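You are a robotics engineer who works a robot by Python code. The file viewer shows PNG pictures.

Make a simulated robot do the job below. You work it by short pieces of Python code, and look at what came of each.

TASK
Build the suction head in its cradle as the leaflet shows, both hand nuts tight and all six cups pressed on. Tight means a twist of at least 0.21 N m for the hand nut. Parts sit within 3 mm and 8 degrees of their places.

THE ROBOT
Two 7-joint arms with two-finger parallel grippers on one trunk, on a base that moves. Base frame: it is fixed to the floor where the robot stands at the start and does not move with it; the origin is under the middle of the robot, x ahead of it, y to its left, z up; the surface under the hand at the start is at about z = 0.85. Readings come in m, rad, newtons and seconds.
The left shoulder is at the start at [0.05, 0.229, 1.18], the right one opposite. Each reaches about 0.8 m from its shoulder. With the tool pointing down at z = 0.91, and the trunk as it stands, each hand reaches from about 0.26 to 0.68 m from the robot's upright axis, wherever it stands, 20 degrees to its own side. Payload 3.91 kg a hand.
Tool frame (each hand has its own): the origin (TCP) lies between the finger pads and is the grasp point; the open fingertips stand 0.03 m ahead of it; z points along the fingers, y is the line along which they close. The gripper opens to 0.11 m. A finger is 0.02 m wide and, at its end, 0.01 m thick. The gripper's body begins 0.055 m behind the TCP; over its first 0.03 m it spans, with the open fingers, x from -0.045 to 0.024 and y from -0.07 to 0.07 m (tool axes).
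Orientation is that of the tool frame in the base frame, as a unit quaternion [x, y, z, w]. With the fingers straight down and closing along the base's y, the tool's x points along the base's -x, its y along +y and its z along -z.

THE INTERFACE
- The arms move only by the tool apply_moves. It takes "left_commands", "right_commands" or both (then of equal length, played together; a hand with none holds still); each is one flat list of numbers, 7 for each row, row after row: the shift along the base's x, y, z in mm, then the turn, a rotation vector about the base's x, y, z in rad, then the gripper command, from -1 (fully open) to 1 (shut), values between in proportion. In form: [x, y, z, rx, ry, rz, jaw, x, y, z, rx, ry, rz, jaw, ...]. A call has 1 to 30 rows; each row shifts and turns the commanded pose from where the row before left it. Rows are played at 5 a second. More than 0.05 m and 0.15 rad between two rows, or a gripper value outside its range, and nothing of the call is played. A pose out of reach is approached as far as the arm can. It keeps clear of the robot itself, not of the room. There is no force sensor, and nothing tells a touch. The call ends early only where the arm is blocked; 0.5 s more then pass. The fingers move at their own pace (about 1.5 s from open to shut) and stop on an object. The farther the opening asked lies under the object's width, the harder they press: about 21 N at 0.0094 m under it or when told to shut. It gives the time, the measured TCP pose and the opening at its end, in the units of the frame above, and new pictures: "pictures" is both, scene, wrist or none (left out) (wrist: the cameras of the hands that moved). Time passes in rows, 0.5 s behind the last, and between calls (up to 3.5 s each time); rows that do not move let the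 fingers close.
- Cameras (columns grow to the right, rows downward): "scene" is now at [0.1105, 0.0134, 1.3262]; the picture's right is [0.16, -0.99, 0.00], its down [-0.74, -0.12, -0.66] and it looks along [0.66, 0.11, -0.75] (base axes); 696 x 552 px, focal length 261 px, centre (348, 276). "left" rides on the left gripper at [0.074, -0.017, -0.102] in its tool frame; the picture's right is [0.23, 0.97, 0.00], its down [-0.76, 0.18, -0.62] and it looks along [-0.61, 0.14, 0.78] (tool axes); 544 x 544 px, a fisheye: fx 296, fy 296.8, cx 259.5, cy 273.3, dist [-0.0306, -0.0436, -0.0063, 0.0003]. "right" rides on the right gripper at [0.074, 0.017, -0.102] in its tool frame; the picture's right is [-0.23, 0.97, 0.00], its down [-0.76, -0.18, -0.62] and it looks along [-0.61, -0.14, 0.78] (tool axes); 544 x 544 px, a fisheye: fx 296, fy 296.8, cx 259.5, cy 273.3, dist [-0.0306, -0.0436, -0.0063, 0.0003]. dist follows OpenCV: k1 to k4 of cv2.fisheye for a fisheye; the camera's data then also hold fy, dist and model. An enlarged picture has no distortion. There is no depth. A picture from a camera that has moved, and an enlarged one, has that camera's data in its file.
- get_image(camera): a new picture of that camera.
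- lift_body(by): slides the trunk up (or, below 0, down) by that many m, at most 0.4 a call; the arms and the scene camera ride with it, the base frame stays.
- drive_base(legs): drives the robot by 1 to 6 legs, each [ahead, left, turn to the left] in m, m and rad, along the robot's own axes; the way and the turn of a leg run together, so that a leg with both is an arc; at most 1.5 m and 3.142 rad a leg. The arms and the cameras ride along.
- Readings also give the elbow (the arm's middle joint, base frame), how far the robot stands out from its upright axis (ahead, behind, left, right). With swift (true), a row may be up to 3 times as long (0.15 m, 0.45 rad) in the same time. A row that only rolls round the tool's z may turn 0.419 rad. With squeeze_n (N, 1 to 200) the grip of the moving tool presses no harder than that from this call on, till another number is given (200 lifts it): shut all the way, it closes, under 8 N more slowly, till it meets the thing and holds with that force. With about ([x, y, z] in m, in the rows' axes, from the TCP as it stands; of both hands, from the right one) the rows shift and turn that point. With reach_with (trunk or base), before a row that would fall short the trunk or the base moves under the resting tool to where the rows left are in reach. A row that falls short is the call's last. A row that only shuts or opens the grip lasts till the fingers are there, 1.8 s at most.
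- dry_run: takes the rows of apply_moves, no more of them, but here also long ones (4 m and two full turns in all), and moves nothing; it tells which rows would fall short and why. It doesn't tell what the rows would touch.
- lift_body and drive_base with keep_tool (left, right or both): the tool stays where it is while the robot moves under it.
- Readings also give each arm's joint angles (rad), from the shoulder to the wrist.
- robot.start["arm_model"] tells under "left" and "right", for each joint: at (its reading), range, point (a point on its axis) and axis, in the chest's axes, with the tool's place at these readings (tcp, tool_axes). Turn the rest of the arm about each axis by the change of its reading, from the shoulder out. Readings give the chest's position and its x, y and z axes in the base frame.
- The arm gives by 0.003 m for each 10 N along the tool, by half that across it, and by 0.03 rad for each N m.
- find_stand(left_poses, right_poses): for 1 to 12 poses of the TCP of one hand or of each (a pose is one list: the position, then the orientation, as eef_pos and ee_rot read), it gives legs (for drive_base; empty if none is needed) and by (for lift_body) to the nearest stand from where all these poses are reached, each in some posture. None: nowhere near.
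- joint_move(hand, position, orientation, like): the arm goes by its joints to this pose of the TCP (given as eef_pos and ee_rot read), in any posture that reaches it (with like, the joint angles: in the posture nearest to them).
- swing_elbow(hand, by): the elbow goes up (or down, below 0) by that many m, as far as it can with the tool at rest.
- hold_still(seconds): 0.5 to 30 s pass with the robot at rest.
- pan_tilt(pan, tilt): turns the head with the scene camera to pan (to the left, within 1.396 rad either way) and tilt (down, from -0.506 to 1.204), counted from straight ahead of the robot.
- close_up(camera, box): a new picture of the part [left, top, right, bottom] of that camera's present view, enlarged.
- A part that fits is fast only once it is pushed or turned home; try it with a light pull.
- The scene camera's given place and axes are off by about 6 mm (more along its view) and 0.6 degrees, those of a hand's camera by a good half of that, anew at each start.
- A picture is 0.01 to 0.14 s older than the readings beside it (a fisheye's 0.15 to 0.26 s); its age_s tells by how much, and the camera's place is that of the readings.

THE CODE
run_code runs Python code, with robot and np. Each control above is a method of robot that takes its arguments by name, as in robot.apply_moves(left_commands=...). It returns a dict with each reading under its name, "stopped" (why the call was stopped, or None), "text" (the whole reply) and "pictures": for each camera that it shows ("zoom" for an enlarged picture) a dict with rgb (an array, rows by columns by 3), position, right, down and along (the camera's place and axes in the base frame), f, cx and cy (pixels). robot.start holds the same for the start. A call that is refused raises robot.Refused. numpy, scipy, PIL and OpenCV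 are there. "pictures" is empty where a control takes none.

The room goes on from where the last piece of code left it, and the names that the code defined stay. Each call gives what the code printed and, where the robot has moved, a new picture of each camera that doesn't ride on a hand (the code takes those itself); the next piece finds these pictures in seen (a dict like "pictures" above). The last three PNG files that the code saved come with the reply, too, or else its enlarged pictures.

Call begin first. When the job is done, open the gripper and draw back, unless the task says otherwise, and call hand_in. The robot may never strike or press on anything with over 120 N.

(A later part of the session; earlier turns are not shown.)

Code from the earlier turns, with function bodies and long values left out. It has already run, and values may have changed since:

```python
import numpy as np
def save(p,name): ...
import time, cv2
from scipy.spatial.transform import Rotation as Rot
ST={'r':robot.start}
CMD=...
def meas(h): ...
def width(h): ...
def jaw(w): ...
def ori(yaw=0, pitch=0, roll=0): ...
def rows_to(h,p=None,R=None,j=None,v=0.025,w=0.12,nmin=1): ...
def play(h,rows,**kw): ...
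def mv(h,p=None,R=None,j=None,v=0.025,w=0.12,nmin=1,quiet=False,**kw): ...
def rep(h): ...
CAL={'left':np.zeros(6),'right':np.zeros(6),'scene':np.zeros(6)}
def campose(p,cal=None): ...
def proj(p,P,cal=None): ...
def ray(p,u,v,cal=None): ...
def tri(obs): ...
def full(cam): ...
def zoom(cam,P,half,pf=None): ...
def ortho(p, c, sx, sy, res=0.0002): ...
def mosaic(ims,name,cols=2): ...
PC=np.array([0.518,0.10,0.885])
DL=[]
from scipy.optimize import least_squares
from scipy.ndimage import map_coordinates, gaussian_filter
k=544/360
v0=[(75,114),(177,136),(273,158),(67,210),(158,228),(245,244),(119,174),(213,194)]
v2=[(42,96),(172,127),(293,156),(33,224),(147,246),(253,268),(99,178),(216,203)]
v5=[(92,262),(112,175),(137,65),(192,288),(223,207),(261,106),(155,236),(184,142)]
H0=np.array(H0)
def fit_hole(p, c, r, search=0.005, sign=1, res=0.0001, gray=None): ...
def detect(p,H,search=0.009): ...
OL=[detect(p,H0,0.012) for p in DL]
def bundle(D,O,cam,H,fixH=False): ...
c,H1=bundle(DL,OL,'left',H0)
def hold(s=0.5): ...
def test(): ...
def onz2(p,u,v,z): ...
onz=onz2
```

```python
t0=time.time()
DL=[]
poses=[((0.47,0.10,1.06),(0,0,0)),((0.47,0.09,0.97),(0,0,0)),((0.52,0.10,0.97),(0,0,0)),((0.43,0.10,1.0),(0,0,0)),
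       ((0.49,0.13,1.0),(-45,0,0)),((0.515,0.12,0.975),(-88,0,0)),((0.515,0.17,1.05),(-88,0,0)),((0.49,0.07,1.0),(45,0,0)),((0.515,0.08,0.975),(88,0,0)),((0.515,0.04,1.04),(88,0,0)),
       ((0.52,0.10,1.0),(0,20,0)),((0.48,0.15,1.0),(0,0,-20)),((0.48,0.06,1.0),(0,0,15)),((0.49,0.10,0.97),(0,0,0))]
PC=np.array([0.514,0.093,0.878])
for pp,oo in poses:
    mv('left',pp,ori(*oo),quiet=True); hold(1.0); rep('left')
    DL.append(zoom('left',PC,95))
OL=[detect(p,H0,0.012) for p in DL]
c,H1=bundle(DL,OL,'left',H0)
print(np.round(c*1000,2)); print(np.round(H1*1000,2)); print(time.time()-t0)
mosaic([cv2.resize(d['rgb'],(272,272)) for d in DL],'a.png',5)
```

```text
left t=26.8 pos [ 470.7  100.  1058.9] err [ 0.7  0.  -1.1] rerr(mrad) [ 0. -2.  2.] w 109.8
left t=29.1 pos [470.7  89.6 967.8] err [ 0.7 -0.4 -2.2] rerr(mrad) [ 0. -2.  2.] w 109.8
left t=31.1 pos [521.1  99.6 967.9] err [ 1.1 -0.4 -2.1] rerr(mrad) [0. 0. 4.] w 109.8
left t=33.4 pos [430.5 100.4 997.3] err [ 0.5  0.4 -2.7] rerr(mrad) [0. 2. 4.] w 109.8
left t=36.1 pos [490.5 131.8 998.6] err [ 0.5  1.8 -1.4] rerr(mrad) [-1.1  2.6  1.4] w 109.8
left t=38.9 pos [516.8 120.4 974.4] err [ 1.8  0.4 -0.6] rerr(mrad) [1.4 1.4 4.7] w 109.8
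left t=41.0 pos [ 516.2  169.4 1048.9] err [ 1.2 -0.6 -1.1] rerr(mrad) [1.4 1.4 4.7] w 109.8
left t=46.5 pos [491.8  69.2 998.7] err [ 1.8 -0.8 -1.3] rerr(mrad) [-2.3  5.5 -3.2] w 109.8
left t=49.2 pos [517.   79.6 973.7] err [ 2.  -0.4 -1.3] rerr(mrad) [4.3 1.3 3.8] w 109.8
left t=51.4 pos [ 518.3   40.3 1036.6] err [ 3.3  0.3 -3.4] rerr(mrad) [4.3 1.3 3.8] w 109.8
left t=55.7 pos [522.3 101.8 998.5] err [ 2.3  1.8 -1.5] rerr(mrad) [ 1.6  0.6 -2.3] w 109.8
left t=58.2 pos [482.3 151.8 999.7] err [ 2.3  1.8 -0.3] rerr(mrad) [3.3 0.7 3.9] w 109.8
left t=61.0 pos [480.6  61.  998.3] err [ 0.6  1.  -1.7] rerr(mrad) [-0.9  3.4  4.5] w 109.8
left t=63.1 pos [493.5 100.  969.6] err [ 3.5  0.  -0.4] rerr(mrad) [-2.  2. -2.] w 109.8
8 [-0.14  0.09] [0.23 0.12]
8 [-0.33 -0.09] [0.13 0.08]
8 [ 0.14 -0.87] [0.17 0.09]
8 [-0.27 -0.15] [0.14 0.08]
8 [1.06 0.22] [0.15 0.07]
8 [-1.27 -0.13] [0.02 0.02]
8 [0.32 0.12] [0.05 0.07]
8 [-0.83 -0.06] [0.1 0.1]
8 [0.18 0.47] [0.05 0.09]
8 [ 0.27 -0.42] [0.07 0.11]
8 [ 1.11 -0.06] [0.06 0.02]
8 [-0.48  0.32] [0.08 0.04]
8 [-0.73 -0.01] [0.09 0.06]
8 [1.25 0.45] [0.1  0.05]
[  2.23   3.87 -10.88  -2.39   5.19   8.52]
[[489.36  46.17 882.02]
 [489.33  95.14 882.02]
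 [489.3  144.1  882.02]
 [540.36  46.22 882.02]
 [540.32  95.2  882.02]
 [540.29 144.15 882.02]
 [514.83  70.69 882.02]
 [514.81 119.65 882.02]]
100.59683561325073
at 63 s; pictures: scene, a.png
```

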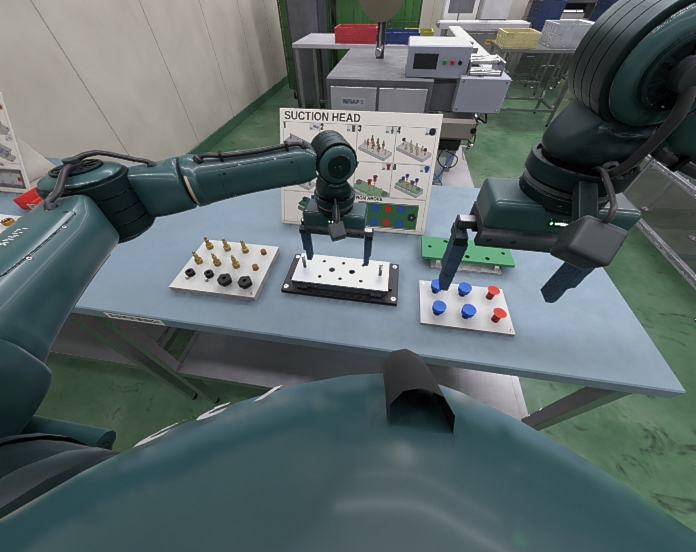

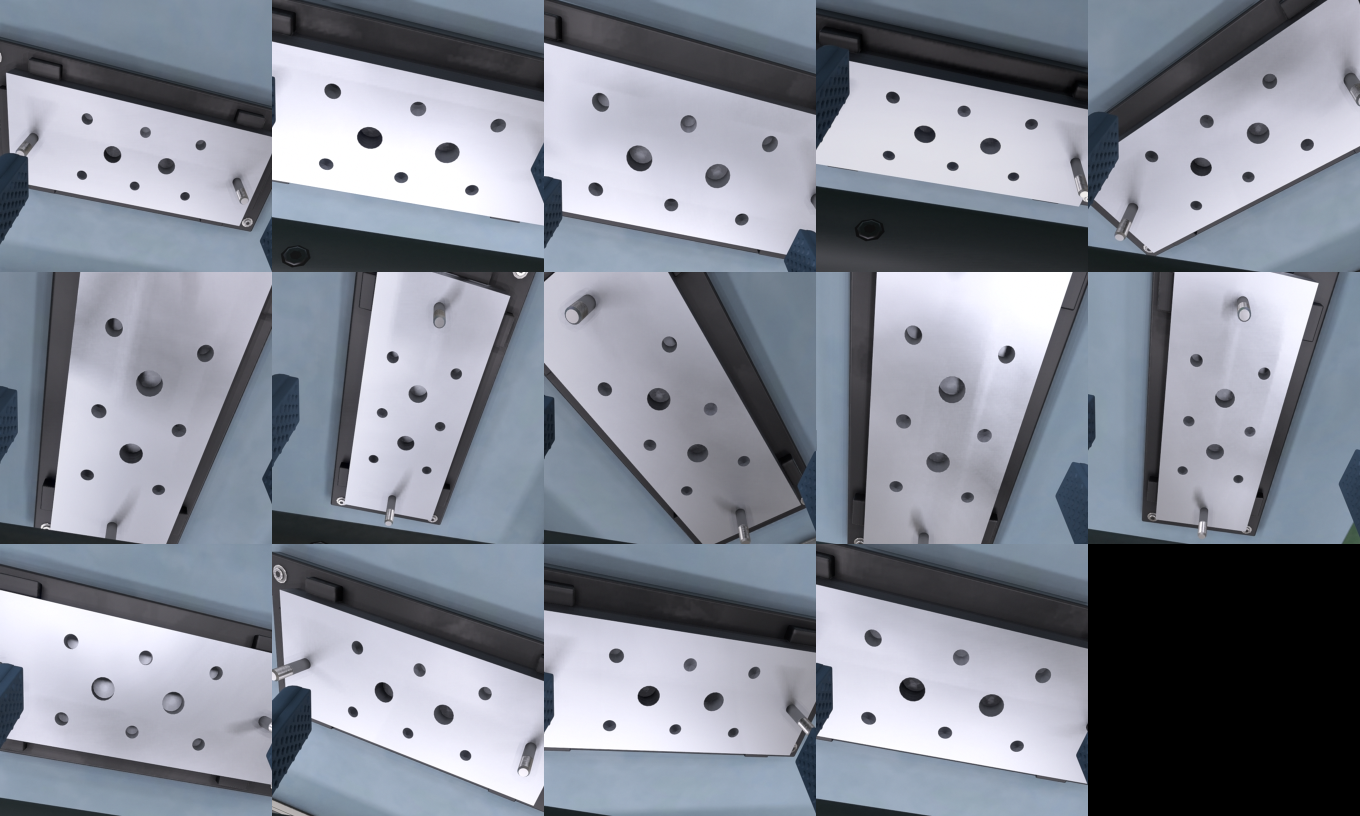

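```python
def model(s=1.0):
    return s*np.array([[-25,-48,0],[-25,0,0],[-25,48,0],[25,-48,0],[25,0,0],[25,48,0],[0,-24,0],[0,24,0]])/1000
def pnp(p,o,M,init):
    js=list(o); U=np.array([o[j] for j in js])
    def res(q):
        c=(M[js]-q[:3])@Rot.from_rotvec(q[3:]).as_matrix()
        return (np.c_[p['f']*c[:,0]/c[:,2]+p['cx'],p['f']*c[:,1]/c[:,2]+p['cy']]-U).ravel()
    s=least_squares(res,np.r_[init[0],Rot.from_matrix(init[1]).as_rotvec()],x_scale=0.001)
    return s.x[:3],Rot.from_rotvec(s.x[3:]),np.sqrt(np.mean(s.fun**2))
C0=H1.mean(0)
PN=[]
for p,o in zip(DL,OL):
    oo,Rm=campose(p)
    PN.append(pnp(p,o,model(),(oo-C0,Rm)))
print([round(x[2],3) for x in PN])
NOM={'left':(np.array([0.074,-0.017,-0.102]),np.array([[0.23,0.97,0],[-0.76,0.18,-0.62],[-0.61,0.14,0.78]]).T),
     'right':(np.array([0.074,0.017,-0.102]),np.array([[-0.23,0.97,0],[-0.76,-0.18,-0.62],[-0.61,-0.14,0.78]]).T)}
def nomR(h):
    U,_,Vt=np.linalg.svd(NOM[h][1]); return Rot.from_matrix(U@Vt)
def handeye(D,PN,key,h,freescale=True,verbose=True):
    def res(q):
        s=q[12] if freescale else 1
        out=[]
        for p,(o,R,_) in zip(D,PN):
            if key=='cam':
                oo,Rm=campose(p,np.zeros(6)); tR=Rot.from_matrix(Rm)*nomR(h).inv(); tp=oo-tR.apply(NOM[h][0])
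            else: tp,tR=p[key]
            Rp=Rot.from_rotvec(q[9:12])
            cw=q[6:9]+Rp.apply(o*s); Rw=Rp*R
            Rt=Rw*(nomR(h)*Rot.from_rotvec(q[3:6])).inv(); pt=cw-Rt.apply(NOM[h][0]+q[:3])
            out+=list((pt-tp)*1000)+list((Rt*tR.inv()).as_rotvec()*300)
        return np.array(out)
    s=least_squares(res,np.r_[np.zeros(6),C0,0,0,0,1],x_scale=0.001)
    rr=s.fun.reshape(-1,6).copy(); rr[:,3:]/=0.3
    print(key,np.round(s.x*1000,2),'rms',np.round(rr.std(0),2))
    if verbose: print(np.round(rr,1))
    return s.x
for key in ('cam','tcp','cmd'):
    handeye(DL,PN,key,'left',True,False); handeye(DL,PN,key,'left',False)
```

```text
[np.float64(0.017), np.float64(0.019), np.float64(0.033), np.float64(0.016), np.float64(0.026), np.float64(0.031), np.float64(0.026), np.float64(0.019), np.float64(0.023), np.float64(0.021), np.float64(0.052), np.float64(0.017), np.float64(0.015), np.float64(0.015)]
cam [ 2.50000e+00  1.65000e+00 -7.48000e+00 -2.28000e+00  4.16000e+00
  9.90000e+00  5.14860e+02  9.50400e+01  8.81780e+02  1.60000e-01
 -1.00000e-01 -8.40000e-01  1.00554e+03] rms [0.65 0.6  0.63 0.69 1.   0.59]
cam [ 1.8500e+00  1.7500e+00 -6.1000e+00 -2.2900e+00  4.1500e+00  9.9200e+00
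  5.1488e+02  9.5070e+01  8.8166e+02  1.6000e-01 -1.1000e-01 -8.5000e-01
  1.0000e+03] rms [0.71 0.59 0.6  0.69 1.   0.59]
[[-0.3 -0.2  0.6 -0.6  1.3  0.7]
 [ 0.6 -0.2 -0.2  0.9  0.5  0.1]
 [-1.1 -0.1 -0.9  0.1  0.9  0.9]
 [ 1.6 -0.2 -1.  -0.5 -0.  -0.5]
 [ 0.5  0.8  1.1  1.2  0.9 -0.6]
 [-1.2  0.1  0.4 -1.1  0.3 -0.9]
 [ 0.2 -0.5 -0.3  0.5 -0.9  1.1]
 [ 0.9 -0.3 -0.8  0.5  1.2 -0.5]
 [-0.3 -0.1  0.4 -0.2 -0.3  0.2]
 [-0.2 -0.5 -0.2 -0.1  0.7  0.1]
 [-0.3  1.  -0.  -0.3 -0.9 -0.5]
 [ 0.  -0.3  0.4 -1.2 -0.8 -0.2]
 [-0.4 -0.8  0.1 -0.4 -2.4  0.4]
 [-0.1  1.3  0.4 -0.5 -0.5 -0.6]]
tcp [ 9.5000e-01  1.2200e+00 -3.9600e+00 -1.9400e+00  5.9000e+00  1.1830e+01
  5.1524e+02  9.6390e+01  8.8179e+02  1.6300e+00  2.3000e-01  9.8000e-01
  9.9349e+02] rms [0.45 0.53 0.38 1.19 1.32 1.13]
tcp [ 1.7200e+00  1.1000e+00 -5.5800e+00 -1.9300e+00  5.9100e+00  1.1810e+01
  5.1521e+02  9.6350e+01  8.8194e+02  1.6200e+00  2.4000e-01  1.0000e+00
  1.0000e+03] rms [0.43 0.55 0.45 1.19 1.32 1.13]
[[-0.1  0.4  0.7  0.1 -0.7  1.3]
 [-0.3  0.5  0.2 -0.1 -1.9  1.1]
 [-0.4  0.4  0.   0.3 -0.  -1.3]
 [-0.2  0.7  0.1  0.  -2.4 -1.2]
 [ 0.8 -0.7  0.3 -0.4  0.2  0.1]
 [-0.4  0.2 -0.8 -0.3  1.   0.1]
 [ 0.1  0.6  0.1 -0.3  0.7  0.3]
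 [-0.1  0.5 -0.4  2.9 -1.  -0.1]
 [-0.2  0.3 -0.  -1.8 -0.8 -1. ]
 [ 0.2 -0.4  0.8 -1.7 -0.2 -1.1]
 [-0.2 -0.9  0.2 -0.7  3.3  1.7]
 [-0.2 -0.4 -0.6  1.6  0.1 -1.5]
 [ 1.2 -0.8  0.2 -0.4  0.1 -0.3]
 [-0.2 -0.4 -0.7  1.5  0.9  2.1]]
cmd [ 1.5300e+00  1.0300e+00 -5.8900e+00 -2.5500e+00  5.4600e+00  1.1080e+01
  5.1357e+02  9.5700e+01  8.8525e+02  3.2000e-01 -1.5200e+00 -9.1000e-01
  9.9370e+02] rms [0.79 0.54 0.58 1.47 2.32 2.18]
cmd [ 2.2700e+00  9.2000e-01 -7.4500e+00 -2.5400e+00  5.4700e+00  1.1070e+01
  5.1354e+02  9.5670e+01  8.8540e+02  3.2000e-01 -1.5100e+00 -8.8000e-01
  1.0000e+03] rms [0.82 0.53 0.6  1.47 2.32 2.18]
[[-0.9  0.2  1.  -0.5 -3.6  1.1]
 [-0.9 -0.2 -0.5 -0.8 -4.9  0.9]
 [-0.6 -0.3 -0.5 -0.4 -1.   0.5]
 [-1.   1.  -1.2 -0.6 -1.4  0.6]
 [-0.   0.5  0.3 -1.8  1.2 -0.7]
 [-0.2 -0.4  0.1  0.6  0.1  2.6]
 [-0.2 -1.   0.4  0.6 -0.3  2.8]
 [-0.  -0.3 -0.1 -0.8  3.8 -5.4]
 [-0.3 -0.2  0.2  0.4 -0.5  0.7]
 [ 1.2 -0.1 -1.   0.6  0.   0.5]
 [ 0.   0.6  0.2  0.2  2.9 -3. ]
 [ 0.8  0.5  0.5  4.3 -0.3 -0. ]
 [ 0.3  0.5  0.2 -1.9  2.6  2.2]
 [ 1.9 -0.7  0.4 -1.2  1.9 -2.1]]
at 63 s; pictures: none, as the robot has not moved
```

```python
np.set_printoptions(suppress=True,linewidth=160)
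C=np.array([0.5150,0.0957,0.8818]); HP=model()+C
# hand-eye (camera in tool frame)
HE={'left':(NOM['left'][0]+np.array([1.8,1.3,-5.8])/1000, nomR('left')*Rot.from_rotvec(np.array([-2.2,5.2,11.0])/1000))}
def setpose(p,o,R):
    q=dict(p); Rm=R.as_matrix(); q['position']=np.array(o); q['right'],q['down'],q['along']=Rm[:,0],Rm[:,1],Rm[:,2]; q['cam']=None; return q
def bytool(p,h,tp,tR): return setpose(p,tp+tR.apply(HE[h][0]),tR*HE[h][1])
def intool(p,h): return setpose(p,HE[h][0],HE[h][1])
def toolof(p,h):
    o,Rm=campose(p); tR=Rot.from_matrix(Rm)*HE[h][1].inv(); return o-tR.apply(HE[h][0]),tR
def zbox(cam,box):
    p=robot.close_up(camera=cam,box=[int(b) for b in box])['pictures']['zoom']; p['cam']=cam
    if cam!='scene': p['tcp']=meas(cam); p['cmd']=(CMD[cam]['p'].copy(),CMD[cam]['R']); p['w']=width(cam)
    return p
mv('left',(0.47,0.09,0.99),ori(0))
FG=[]
for wv in (0.06,0.03,0.012,0.0):
    mv('left',j=jaw(wv)); hold(1.0); rep('left')
    FG.append(zbox('left',[180,150,340,310]))
mosaic(FG,'a.png',2)
```

```text
left t=63.9 pos [472.1  89.8 988.6] err [ 2.1 -0.2 -1.4] rerr(mrad) [0. 2. 0.] w 109.8
left t=64.8 pos [472.   89.9 988.8] err [ 2.  -0.1 -1.2] rerr(mrad) [0. 2. 0.] w 59.8
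left t=65.8 pos [472.   89.9 988.8] err [ 2.  -0.1 -1.2] rerr(mrad) [-2.  2.  0.] w 59.8
left t=66.6 pos [472.   89.9 988.8] err [ 2.  -0.1 -1.2] rerr(mrad) [-2.  2.  0.] w 29.8
left t=67.6 pos [472.   89.9 988.8] err [ 2.  -0.1 -1.2] rerr(mrad) [0. 2. 0.] w 29.8
left t=68.4 pos [472.   89.9 988.8] err [ 2.  -0.1 -1.2] rerr(mrad) [-2.  2.  0.] w 12.4
left t=69.4 pos [472.   89.9 988.8] err [ 2.  -0.1 -1.2] rerr(mrad) [-2.  2.  0.] w 12.4
left t=70.0 pos [472.   89.9 988.8] err [ 2.  -0.1 -1.2] rerr(mrad) [0. 2. 0.] w 0.0
left t=71.0 pos [472.   89.9 988.8] err [ 2.  -0.1 -1.2] rerr(mrad) [0. 2. 0.] w 0.0
at 71 s; pictures: scene, a.png
```

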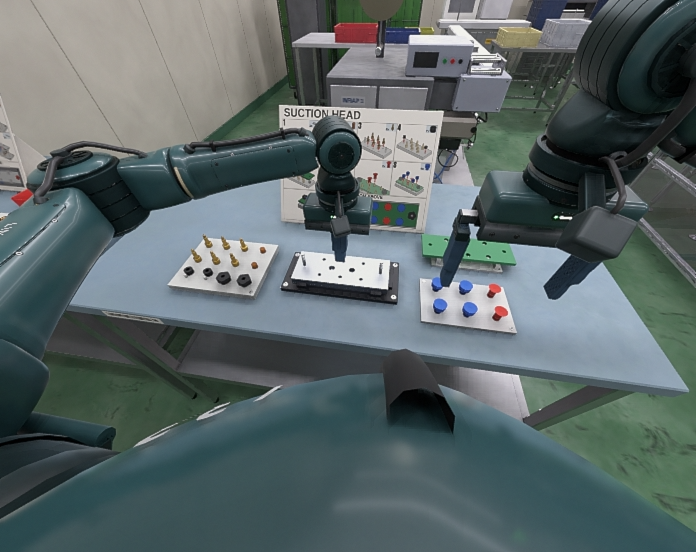

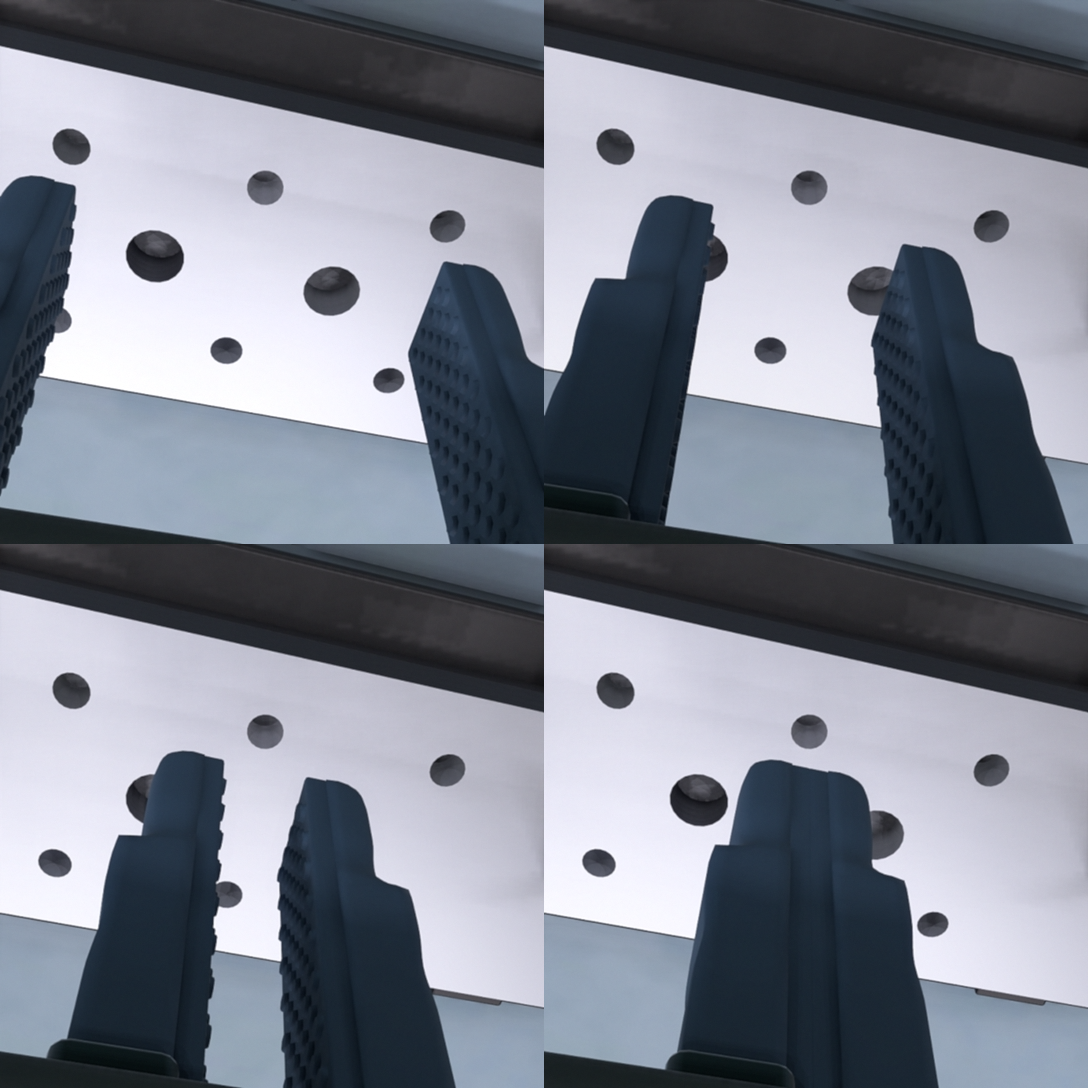

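```python
def fingerfit(FG,h,obs):
    def res(q):
        out=[]
        for p,(a,b) in zip(FG,obs):
            pt=intool(p,h); w=p['w']
            out+=list(proj(pt,[q[0],q[1]-w/2-q[3],q[2]])-a)+list(proj(pt,[q[0],q[1]+w/2+q[3],q[2]])-b)
        return np.array(out)
    s=least_squares(res,[0.01,0,0.03,0],x_scale=0.001); print(np.round(s.x*1000,2),np.round(s.fun,1)); return s.x
q=fingerfit(FG,'left',[((75,186),(445,262)),((169,205),(359,244)),((224,216),(305,234))])
o,d=ray(intool(FG[0],'left'),408,354); print('far corner',(o+d*(q[1]+0.0299+q[3]-o[1])/d[1])*1000)
mv('left',(0.47,0.39,1.0),ori(0),j=-1); hold(1.0)
TC=np.array([0.50,0.39,0.865])
TL=[zoom('left',TC,130)]
mv('left',(0.52,0.39,0.97),ori(0)); hold(1.0)
TL.append(zoom('left',TC,140))
mv('left',(0.50,0.42,0.98),ori(-80)); hold(1.0)
TL.append(zoom('left',TC,140))
mv('left',(0.50,0.37,0.98),ori(80)); hold(1.0)
TL.append(zoom('left',TC,140))
mosaic(TL,'a.png',2)
```

```text
[10.82 -0.25 26.28  0.59] [-0.7 -0.4 -0.1  0.   0.8  0.3 -1.1  0.1 -0.2  0.5  1.2 -0.5]
far corner [-8.32860485 30.23936584 26.70769663]
left t=74.1 pos [473.7 390.4 999.1] err [ 3.7  0.4 -0.9] rerr(mrad) [ 2.  0. -2.] w 110.0
left t=76.0 pos [522.7 390.8 969.3] err [ 2.7  0.8 -0.7] rerr(mrad) [4. 6. 0.] w 110.0
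left t=79.7 pos [503.  420.7 977.9] err [ 3.   0.7 -2.1] rerr(mrad) [-1.3 -1.5 -1.7] w 110.0
left t=86.0 pos [503.  368.8 977.9] err [ 3.  -1.2 -2.1] rerr(mrad) [1.5 1.3 6. ] w 110.0
at 87 s; pictures: scene, a.png
```

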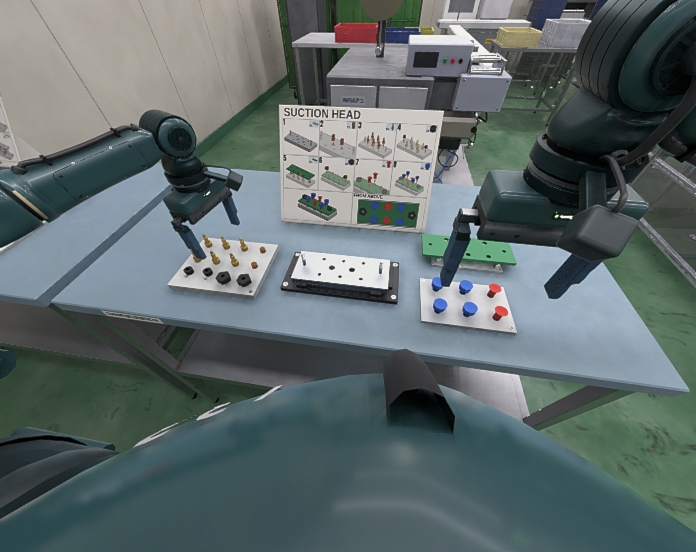

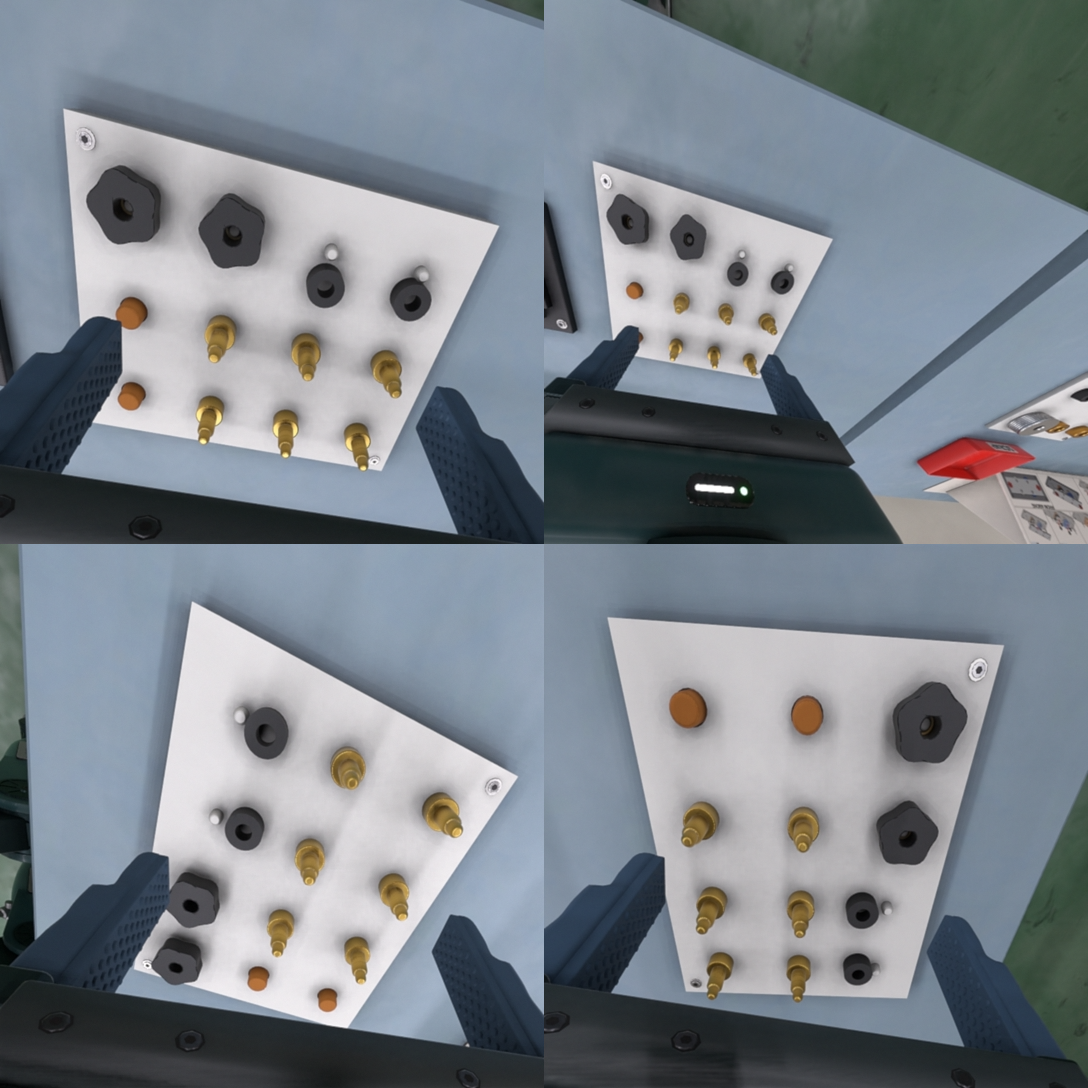

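```python
def nominal(p,h=None):
    h=h or p['cam']
    oo,Rm=campose(p,np.zeros(6)); tR=Rot.from_matrix(Rm)*nomR(h).inv(); tp=oo-tR.apply(NOM[h][0])
    p2,R2=p['tcp']
    # average of the two noisy readings
    tp=(tp+p2-np.array([0.0003,0.0013,0.0003]))/2
    tR=Rot.from_rotvec((R2*tR.inv()).as_rotvec()*0.35)*tR
    q=bytool(p,h,tp,tR); q['hand']=h; return q
pts={'A':{0:(64,109),1:(49,161),2:(135,426),3:(459,101)},'B':{0:(498,226),1:(288,239),2:(192,57),3:(362,454)},'C':{0:(383,471),1:(215,378),2:(518,231),3:(142,448)},
's1':{0:(214,358),1:(136,310),2:(277,408),3:(258,303)},'s2':{0:(307,376),1:(183,321),2:(309,335),3:(257,388)},'s3':{0:(396,394),1:(230,331),2:(351,239),3:(255,452)},
's4':{0:(202,441),1:(129,360),2:(362,434),3:(142,299)},'s5':{0:(285,454),1:(171,367),2:(402,371),3:(156,386)},'s6':{0:(363,467),1:(212,374),2:(458,288),3:(167,451)},
'p1':{0:(129,316),1:(90,291),2:(257,437),3:(263,172)},'p2':{0:(130,399),2:(327,459),3:(140,165)},
'n1':{0:(122,208),1:(83,221),2:(175,424),3:(387,181)},'n2':{0:(232,235),1:(145,240),2:(191,362),3:(364,294)},
'sp1':{0:(325,290),1:(194,274),2:(243,288),3:(318,370)},'sp2':{0:(412,303),1:(240,284),2:(266,189),3:(314,429)}}
def sfm(views,pts):
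    names=list(pts); X0=np.array([tri([(views[i],*uv) for i,uv in pts[n].items()])[0] for n in names]); nv=len(views)
    def vv(q): return [setpose(v,v['position']+q[6*i:6*i+3],Rot.from_rotvec(q[6*i+3:6*i+6])*Rot.from_matrix(campose(v)[1])) for i,v in enumerate(views)]
    def res(q):
        V=vv(q); X=q[6*nv:].reshape(-1,3); out=[]
        for n,x in zip(names,X):
            for i,uv in pts[n].items(): out+=list((proj(V[i],x)-uv)/0.7)
        for i in range(nv): out+=list(q[6*i:6*i+3]/0.0005)+list(q[6*i+3:6*i+6]/0.0012)
        return np.array(out)
    s=least_squares(res,np.r_[np.zeros(6*nv),X0.ravel()],x_scale=0.001,loss='soft_l1')
    print('rms',np.sqrt(np.mean(s.fun**2)))
    return dict(zip(names,s.x[6*nv:].reshape(-1,3))),vv(s.x)
TP,TV=sfm([nominal(p) for p in TL],pts)
for n,x in TP.items(): print(n,np.round(x*1000,1))
print('D',onz(TV[3],64,73,TP['A'][2])*1000)
ps=full('scene')
z1=zoom('scene',TP['s1']+[0.02,-0.02,-0.015],30,ps); z2=zoom('scene',(TP['n2']+TP['sp1'])/2-[0,0,0.005],30,ps)
z3=zoom('left',TP['s4']-[0,0,0.02],45); z4=zoom('left',TP['n1']-[0,0,0.005],45)
mosaic([z1,z2,z3,z4],'a.png')
```

```text
rms 0.8211217893032748
A [420.3 280.2 865.3]
B [420.4 490.1 865. ]
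C [589.9 490.6 865.6]
s1 [505.2 360.3 901.7]
s2 [505.1 409.8 900.9]
s3 [504.9 459.7 901.8]
s4 [560.9 360.7 901.7]
s5 [560.6 410.1 901.6]
s6 [561.  460.1 901.4]
p1 [505.  309.8 873.2]
p2 [560.6 309.8 873.2]
n1 [449.6 309.4 883.4]
n2 [449.9 359.9 883.6]
sp1 [466.6 410.8 876.6]
sp2 [463.6 458.9 875.5]
D [589.51614937 279.93461315 865.2631862 ]
at 87 s; pictures: a.png
```

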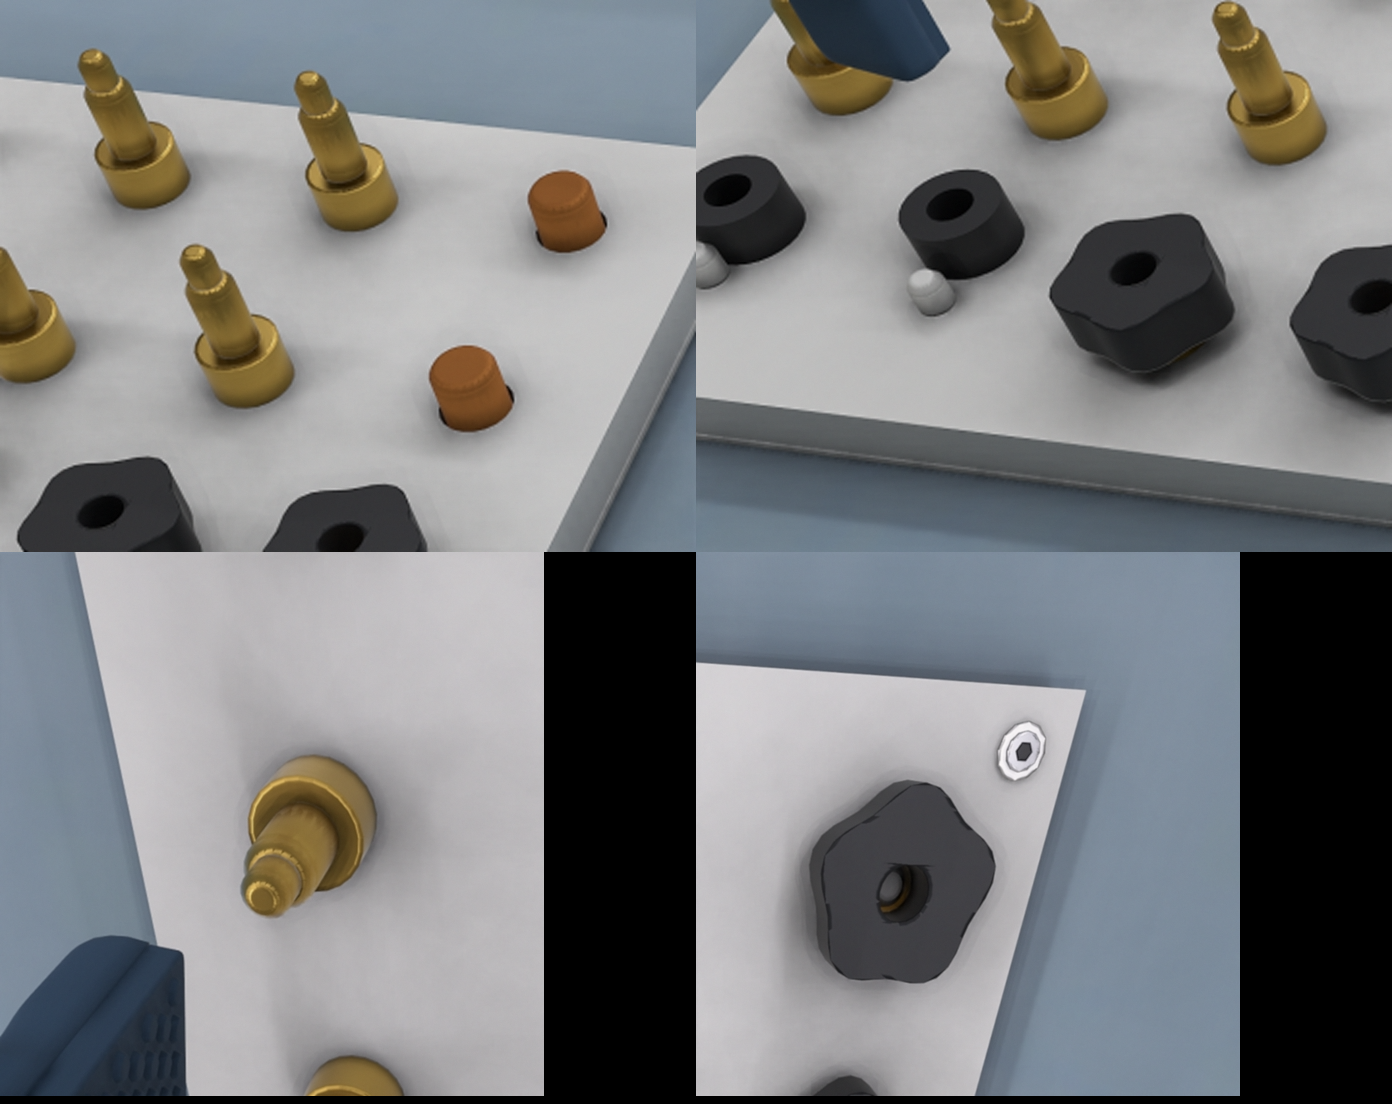

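```python
DV=[setpose(p,C+o,R) for p,(o,R,_) in zip(DL,PN)]
mosaic([DV[0],DV[6],DV[9],DV[11],DV[4],DV[10]],'a.png',3)
im,G=ortho(DV[0],C,0.14,0.28,0.00025); im2,G=ortho(DV[9],C,0.14,0.28,0.00025)
mosaic([im,im2],'b.png',1)
```

```text
at 87 s; pictures: a.png, b.png
```

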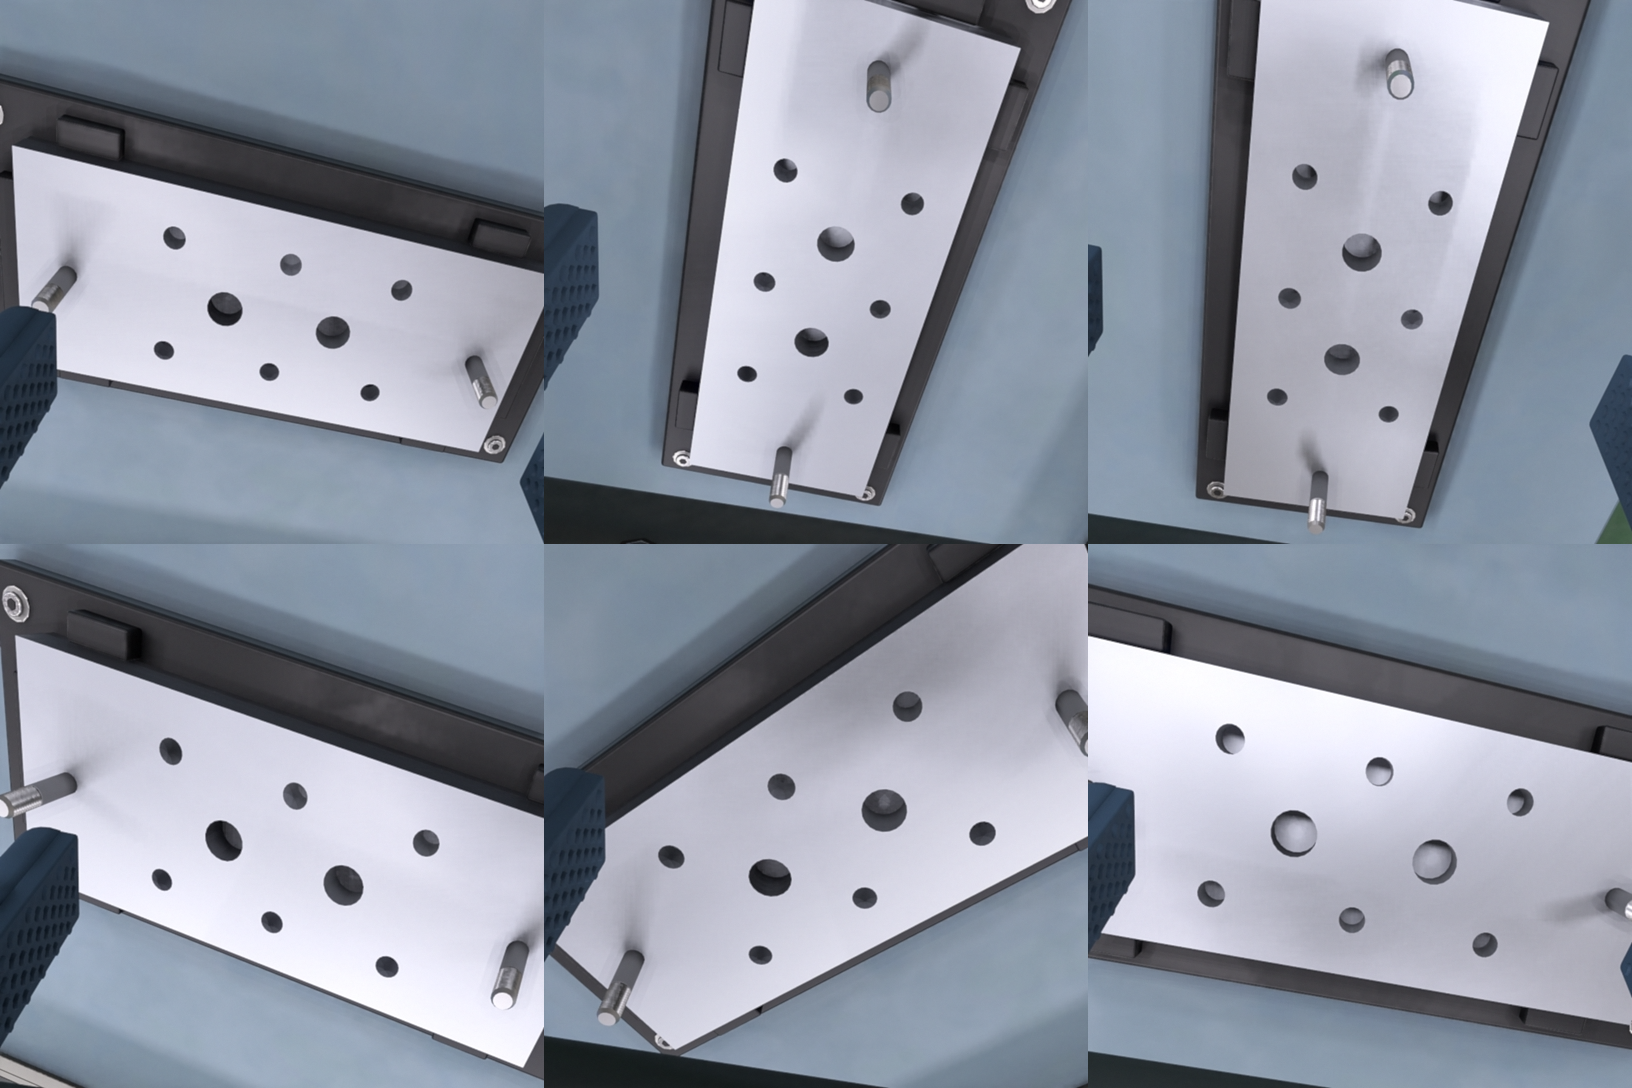

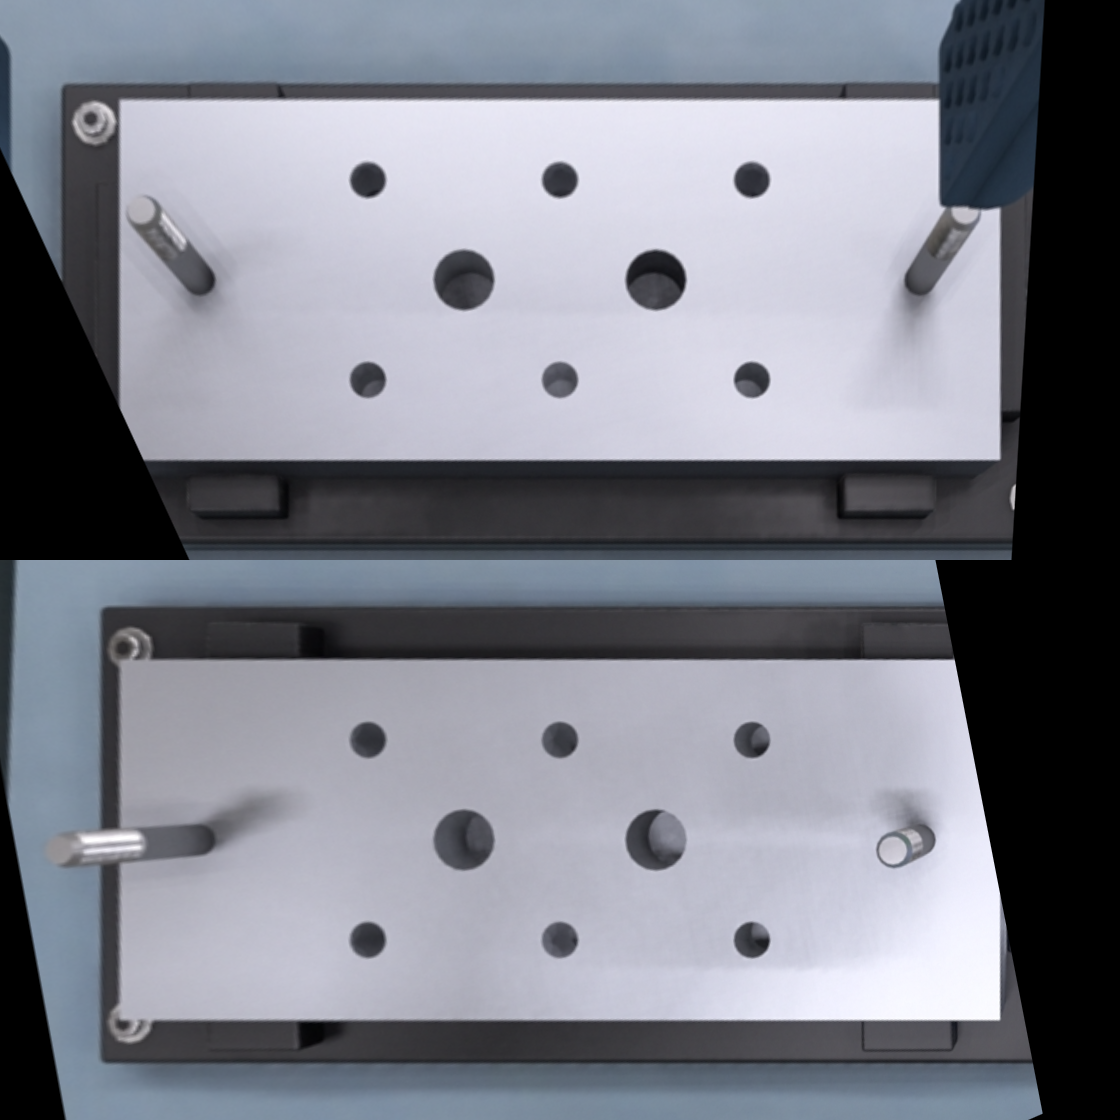

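```python
print('studL',[np.round((tri(o)[0]-C)*1000,1) for o in ([(DV[0],488,402),(DV[6],879-544,99),(DV[9],1317-1088,527),(DV[11],504,999-544)],[(DV[6],777-544,502),(DV[9],1400-1088,87),(DV[4],607-544,1018-544)])])
print([np.round([fit_hole(DV[i],HP[j],0.0045 if j<6 else 0.0075,0.002)[1]*1000 for j in (1,6)],2) for i in (1,2,13)])
def circ_feat(c,r,n=24,pol=1):
    th=np.linspace(0,2*np.pi,n,endpoint=False); N=np.c_[np.cos(th),np.sin(th),0*th]
    return np.array(c)+r*N, N*pol   # normal points to the brighter side
def line_feat(a,b,nrm,step=0.003):
    a=np.array(a);b=np.array(b); n=int(np.linalg.norm(b-a)/step); t=(np.arange(n)+.5)/n
    return a+t[:,None]*(b-a), np.tile(nrm,(n,1)).astype(float)
def rect_feat(c,hx,hy,step=0.003):
    c=np.array(c)
    return [line_feat(c+[-hx,-hy,0],c+[-hx,hy,0],[1,0,0],step),line_feat(c+[hx,-hy,0],c+[hx,hy,0],[-1,0,0],step),line_feat(c+[-hx,-hy,0],c+[hx,-hy,0],[0,1,0],step),line_feat(c+[-hx,hy,0],c+[hx,hy,0],[0,-1,0],step)]
def plate_feats(free=range(8)):
    return rect_feat(C,0.045,0.110)+[circ_feat(HP[j],0.0045 if j<6 else 0.0075) for j in free]
def fingermask(rgb):
    a=cv2.GaussianBlur(rgb.astype(np.float32),(0,0),1.5); R_,G_,B_=a[...,0],a[...,1],a[...,2]
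    m=((B_>1.45*R_+3)&(B_<150)&(G_>1.15*R_)&(R_<75))
    m=cv2.morphologyEx(m.astype(np.uint8),cv2.MORPH_OPEN,np.ones((5,5)))
    return cv2.dilate(m,np.ones((9,9)))>0
def refine(ps,feats,prior=(0.001,0.003),widths=(0.003,0.0012,0.0006),gray=None,minc=4,dbg=None,verbose=True):
    # ps: list of pictures from one camera pose (already posed); returns them re-posed
    if isinstance(ps,dict): ps=[ps]
    P=np.vstack([f[0] for f in feats]); N=np.vstack([f[1] for f in feats])
    o0,Rm0=campose(ps[0]); R0_=Rot.from_matrix(Rm0); q=np.zeros(6)
    mk=lambda p,q:setpose(p,o0+q[:3],Rot.from_rotvec(q[3:])*R0_)
    gs=[gaussian_filter(p['rgb'].astype(np.float32).mean(2) if gray is None else gray(p['rgb'].astype(np.float32)),1.0) for p in ps]; fm=[fingermask(p['rgb']) for p in ps]
    for wd in widths:
        obs=[]
        for p,g,m in zip(ps,gs,fm):
            pp=mk(p,q); uv=proj(pp,P); T=np.cross(N,[0,0,1.]); tt=proj(pp,P+T*1e-4)-uv; tt/=np.linalg.norm(tt,axis=1)[:,None]
            n=np.c_[-tt[:,1],tt[:,0]]; n*=np.sign(((proj(pp,P+N*1e-4)-uv)*n).sum(1))[:,None]
            H,W=g.shape; sc=p['f']/np.median(np.linalg.norm(P-o0,axis=1)); wp=max(wd*sc,2.5)
            ok=(uv[:,0]>wp+2)&(uv[:,0]<W-wp-3)&(uv[:,1]>wp+2)&(uv[:,1]<H-wp-3)&(((P-o0)@Rm0[:,2])>0.03)
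            idx=np.where(ok)[0]; idx=idx[~m[uv[idx,1].astype(int),uv[idx,0].astype(int)]]
            if len(idx)==0: obs.append(None); continue
            t=np.arange(-wp,wp+.01,0.2); S=uv[idx,None,:]+t[None,:,None]*n[idx,None,:]
            d=np.gradient(map_coordinates(g,[S[...,1],S[...,0]],order=3,mode='nearest'),axis=1)/0.2
            i=d.argmax(1); good=(d.max(1)>minc)&(i>1)&(i<len(t)-2)
            obs.append((idx[good],S[np.arange(len(idx)),i][good],n[idx][good],sc))
        def res(q):
            out=[]
            for p,ob in zip(ps,obs):
                if ob is None: continue
                out.append(((proj(mk(p,q),P[ob[0]])-ob[1])*ob[2]).sum(1)/0.4)
            return np.concatenate(out)
        def rho_all(q,w): return np.r_[res(q)*w,q[:3]/prior[0],q[3:]/prior[1]]
        for scl in ((12,4) if wd==widths[0] else (2,1)):
            for it in range(3):
                r_=res(q); w_=1/np.sqrt(1+(r_/scl)**2)
                if scl<=2: w_=w_**2
                q=least_squares(lambda x:rho_all(x,w_),q,x_scale=0.001,max_nfev=4).x
    r_=res(q)*0.4
    if verbose: print('refine n=%d inl=%d med=%.2fpx'%(len(r_),(np.abs(r_)<0.6).sum(),np.median(np.abs(r_))),'dq',np.round(q*1000,1))
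    out=[mk(p,q) for p in ps]
    return out if len(out)>1 else out[0]
for i in (0,1,5,9):
    v=refine(nominal(DL[i]),plate_feats()); print(np.round((v['position']-DV[i]['position'])*1000,2))
    v=refine(nominal(DL[i]),plate_feats([])); print(' edges only',np.round((toolof(v,'left')[0]-toolof(DV[i],'left')[0])*1000,2))
mv('left',(0.48,0.39,1.03),ori(0))
mv('right',(0.45,-0.10,1.08),ori(0))
DR=[]
poses=[((0.47,0.09,1.06),(0,0,0)),((0.47,0.09,0.97),(0,0,0)),((0.52,0.09,0.97),(0,0,0)),((0.43,0.09,1.0),(0,0,0)),
       ((0.49,0.07,1.0),(45,0,0)),((0.515,0.08,0.975),(88,0,0)),((0.515,0.04,1.04),(88,0,0)),((0.48,0.04,1.0),(0,0,20))]
for pp,oo in poses:
    mv('right',pp,ori(*oo),quiet=True); hold(1.0); rep('right')
    DR.append(zoom('right',PC,95))
print(ST['r']['text'])
mosaic([cv2.resize(d['rgb'],(272,272)) for d in DR],'a.png',4)
```

```text
studL [array([-0.1, 90.1, 34.9]), array([  0. , -89.6,  35.8])]
[array([4.5 , 7.51]), array([4.51, 7.56]), array([4.51, 7.53])]
refine n=375 inl=375 med=0.09px dq [ 0.9  1.   0.9 -1.5  3.1  1.1]
[ 0.91 -0.05 -0.03]
refine n=183 inl=183 med=0.08px dq [ 0.7  1.   0.8 -1.4  2.3  1.1]
 edges only [ 0.48 -0.06 -0.27]
refine n=302 inl=302 med=0.11px dq [0.7 0.7 0.4 0.5 1.8 1.3]
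[ 0.51 -0.29  0.17]
refine n=110 inl=110 med=0.09px dq [ 0.5  0.  -0.2 -0.2 -0.2  0.8]
 edges only [ 0.26 -0.91 -0.36]
refine n=308 inl=306 med=0.10px dq [-0.3  1.  -0.4 -2.   1.9 -0.1]
[ 0.15 -0.01 -0.26]
refine n=130 inl=121 med=0.06px dq [-0.3 -3.3 -0.4 -1.2  2.  -0.2]
 edges only [ 0.1  -4.34 -0.31]
refine n=368 inl=368 med=0.11px dq [-0.2  0.4  0.  -0.2 -0.8 -0.1]
[-0.17 -0.1  -0.59]
refine n=176 inl=176 med=0.10px dq [-0.3  0.1 -0.1  0.5 -1.3 -0.1]
 edges only [-0.19 -0.16 -0.59]
left t=89.7 pos [ 482.1  390.9 1028.3] err [ 2.1  0.9 -1.7] rerr(mrad) [-2. -2. -6.] w 110.0
right t=91.4 pos [ 448.4 -101.5 1079.4] err [-1.6 -1.5 -0.6] rerr(mrad) [0. 4. 4.] w 109.6
right t=94.5 pos [ 467.9   88.7 1061.5] err [-2.1 -1.3  1.5] rerr(mrad) [0. 2. 4.] w 109.6
right t=96.7 pos [468.5  88.9 971.6] err [-1.5 -1.1  1.6] rerr(mrad) [0. 2. 4.] w 109.6
right t=98.5 pos [519.4  90.2 970.7] err [-0.6  0.2  0.7] rerr(mrad) [2. 2. 6.] w 109.6
right t=100.8 pos [ 429.4   90.3 1000.9] err [-0.6  0.3  0.9] rerr(mrad) [2. 0. 6.] w 109.6
right t=103.5 pos [ 489.4   70.6 1000.9] err [-0.6  0.6  0.9] rerr(mrad) [ 1.8  0.8 -1.4] w 109.6
right t=105.5 pos [496.7  71.5 992.5] err [-18.3  -8.5  17.5] rerr(mrad) [   2.9    2.8 -512. ] w 109.6
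right t=107.8 pos [ 496.5   30.8 1058.1] err [-18.5  -9.2  18.1] rerr(mrad) [   2.9    2.8 -512. ] w 109.6
right t=111.9 pos [ 462.    31.4 1015.4] err [-18.   -8.6  15.4] rerr(mrad) [   1.9  172.7 -478.6] w 109.6
t: 111.9
left_eef_pos: [0.4831, 0.391, 1.0286]
left_ee_rot: [0.0, 1.0, -0.001, 0.0]
left_gripper_width: 0.11
left_joint angles: [1.386, 1.098, -1.21, 1.553, 1.484, -1.765, 0.431]
left_elbow: [0.2085, 0.4952, 1.161]
right_eef_pos: [0.462, 0.0314, 1.0154]
right_ee_rot: [0.248, 0.953, 0.169, -0.043]
right_gripper_width: 0.1096
right_joint angles: [1.482, 0.328, -1.422, 1.59, -1.545, 1.358, -1.386]
right_elbow: [0.3478, -0.31, 1.1612]
trunk travel left (down, up): [-0.402, 0.101]
robot x, y, heading: [0.0004, 0.001, 0.004]
stands out: [0.528, 0.295, 0.561, 0.371]
chest position: [-0.0, 0.0001, 1.1844]
chest axes: [[1.0, 0.0, 0.0], [0.0, 1.0, 0.0], [0.0, 0.0, 1.0]]
head pan, tilt: [0.162, 0.845]
at 112 s; pictures: scene, a.png
```

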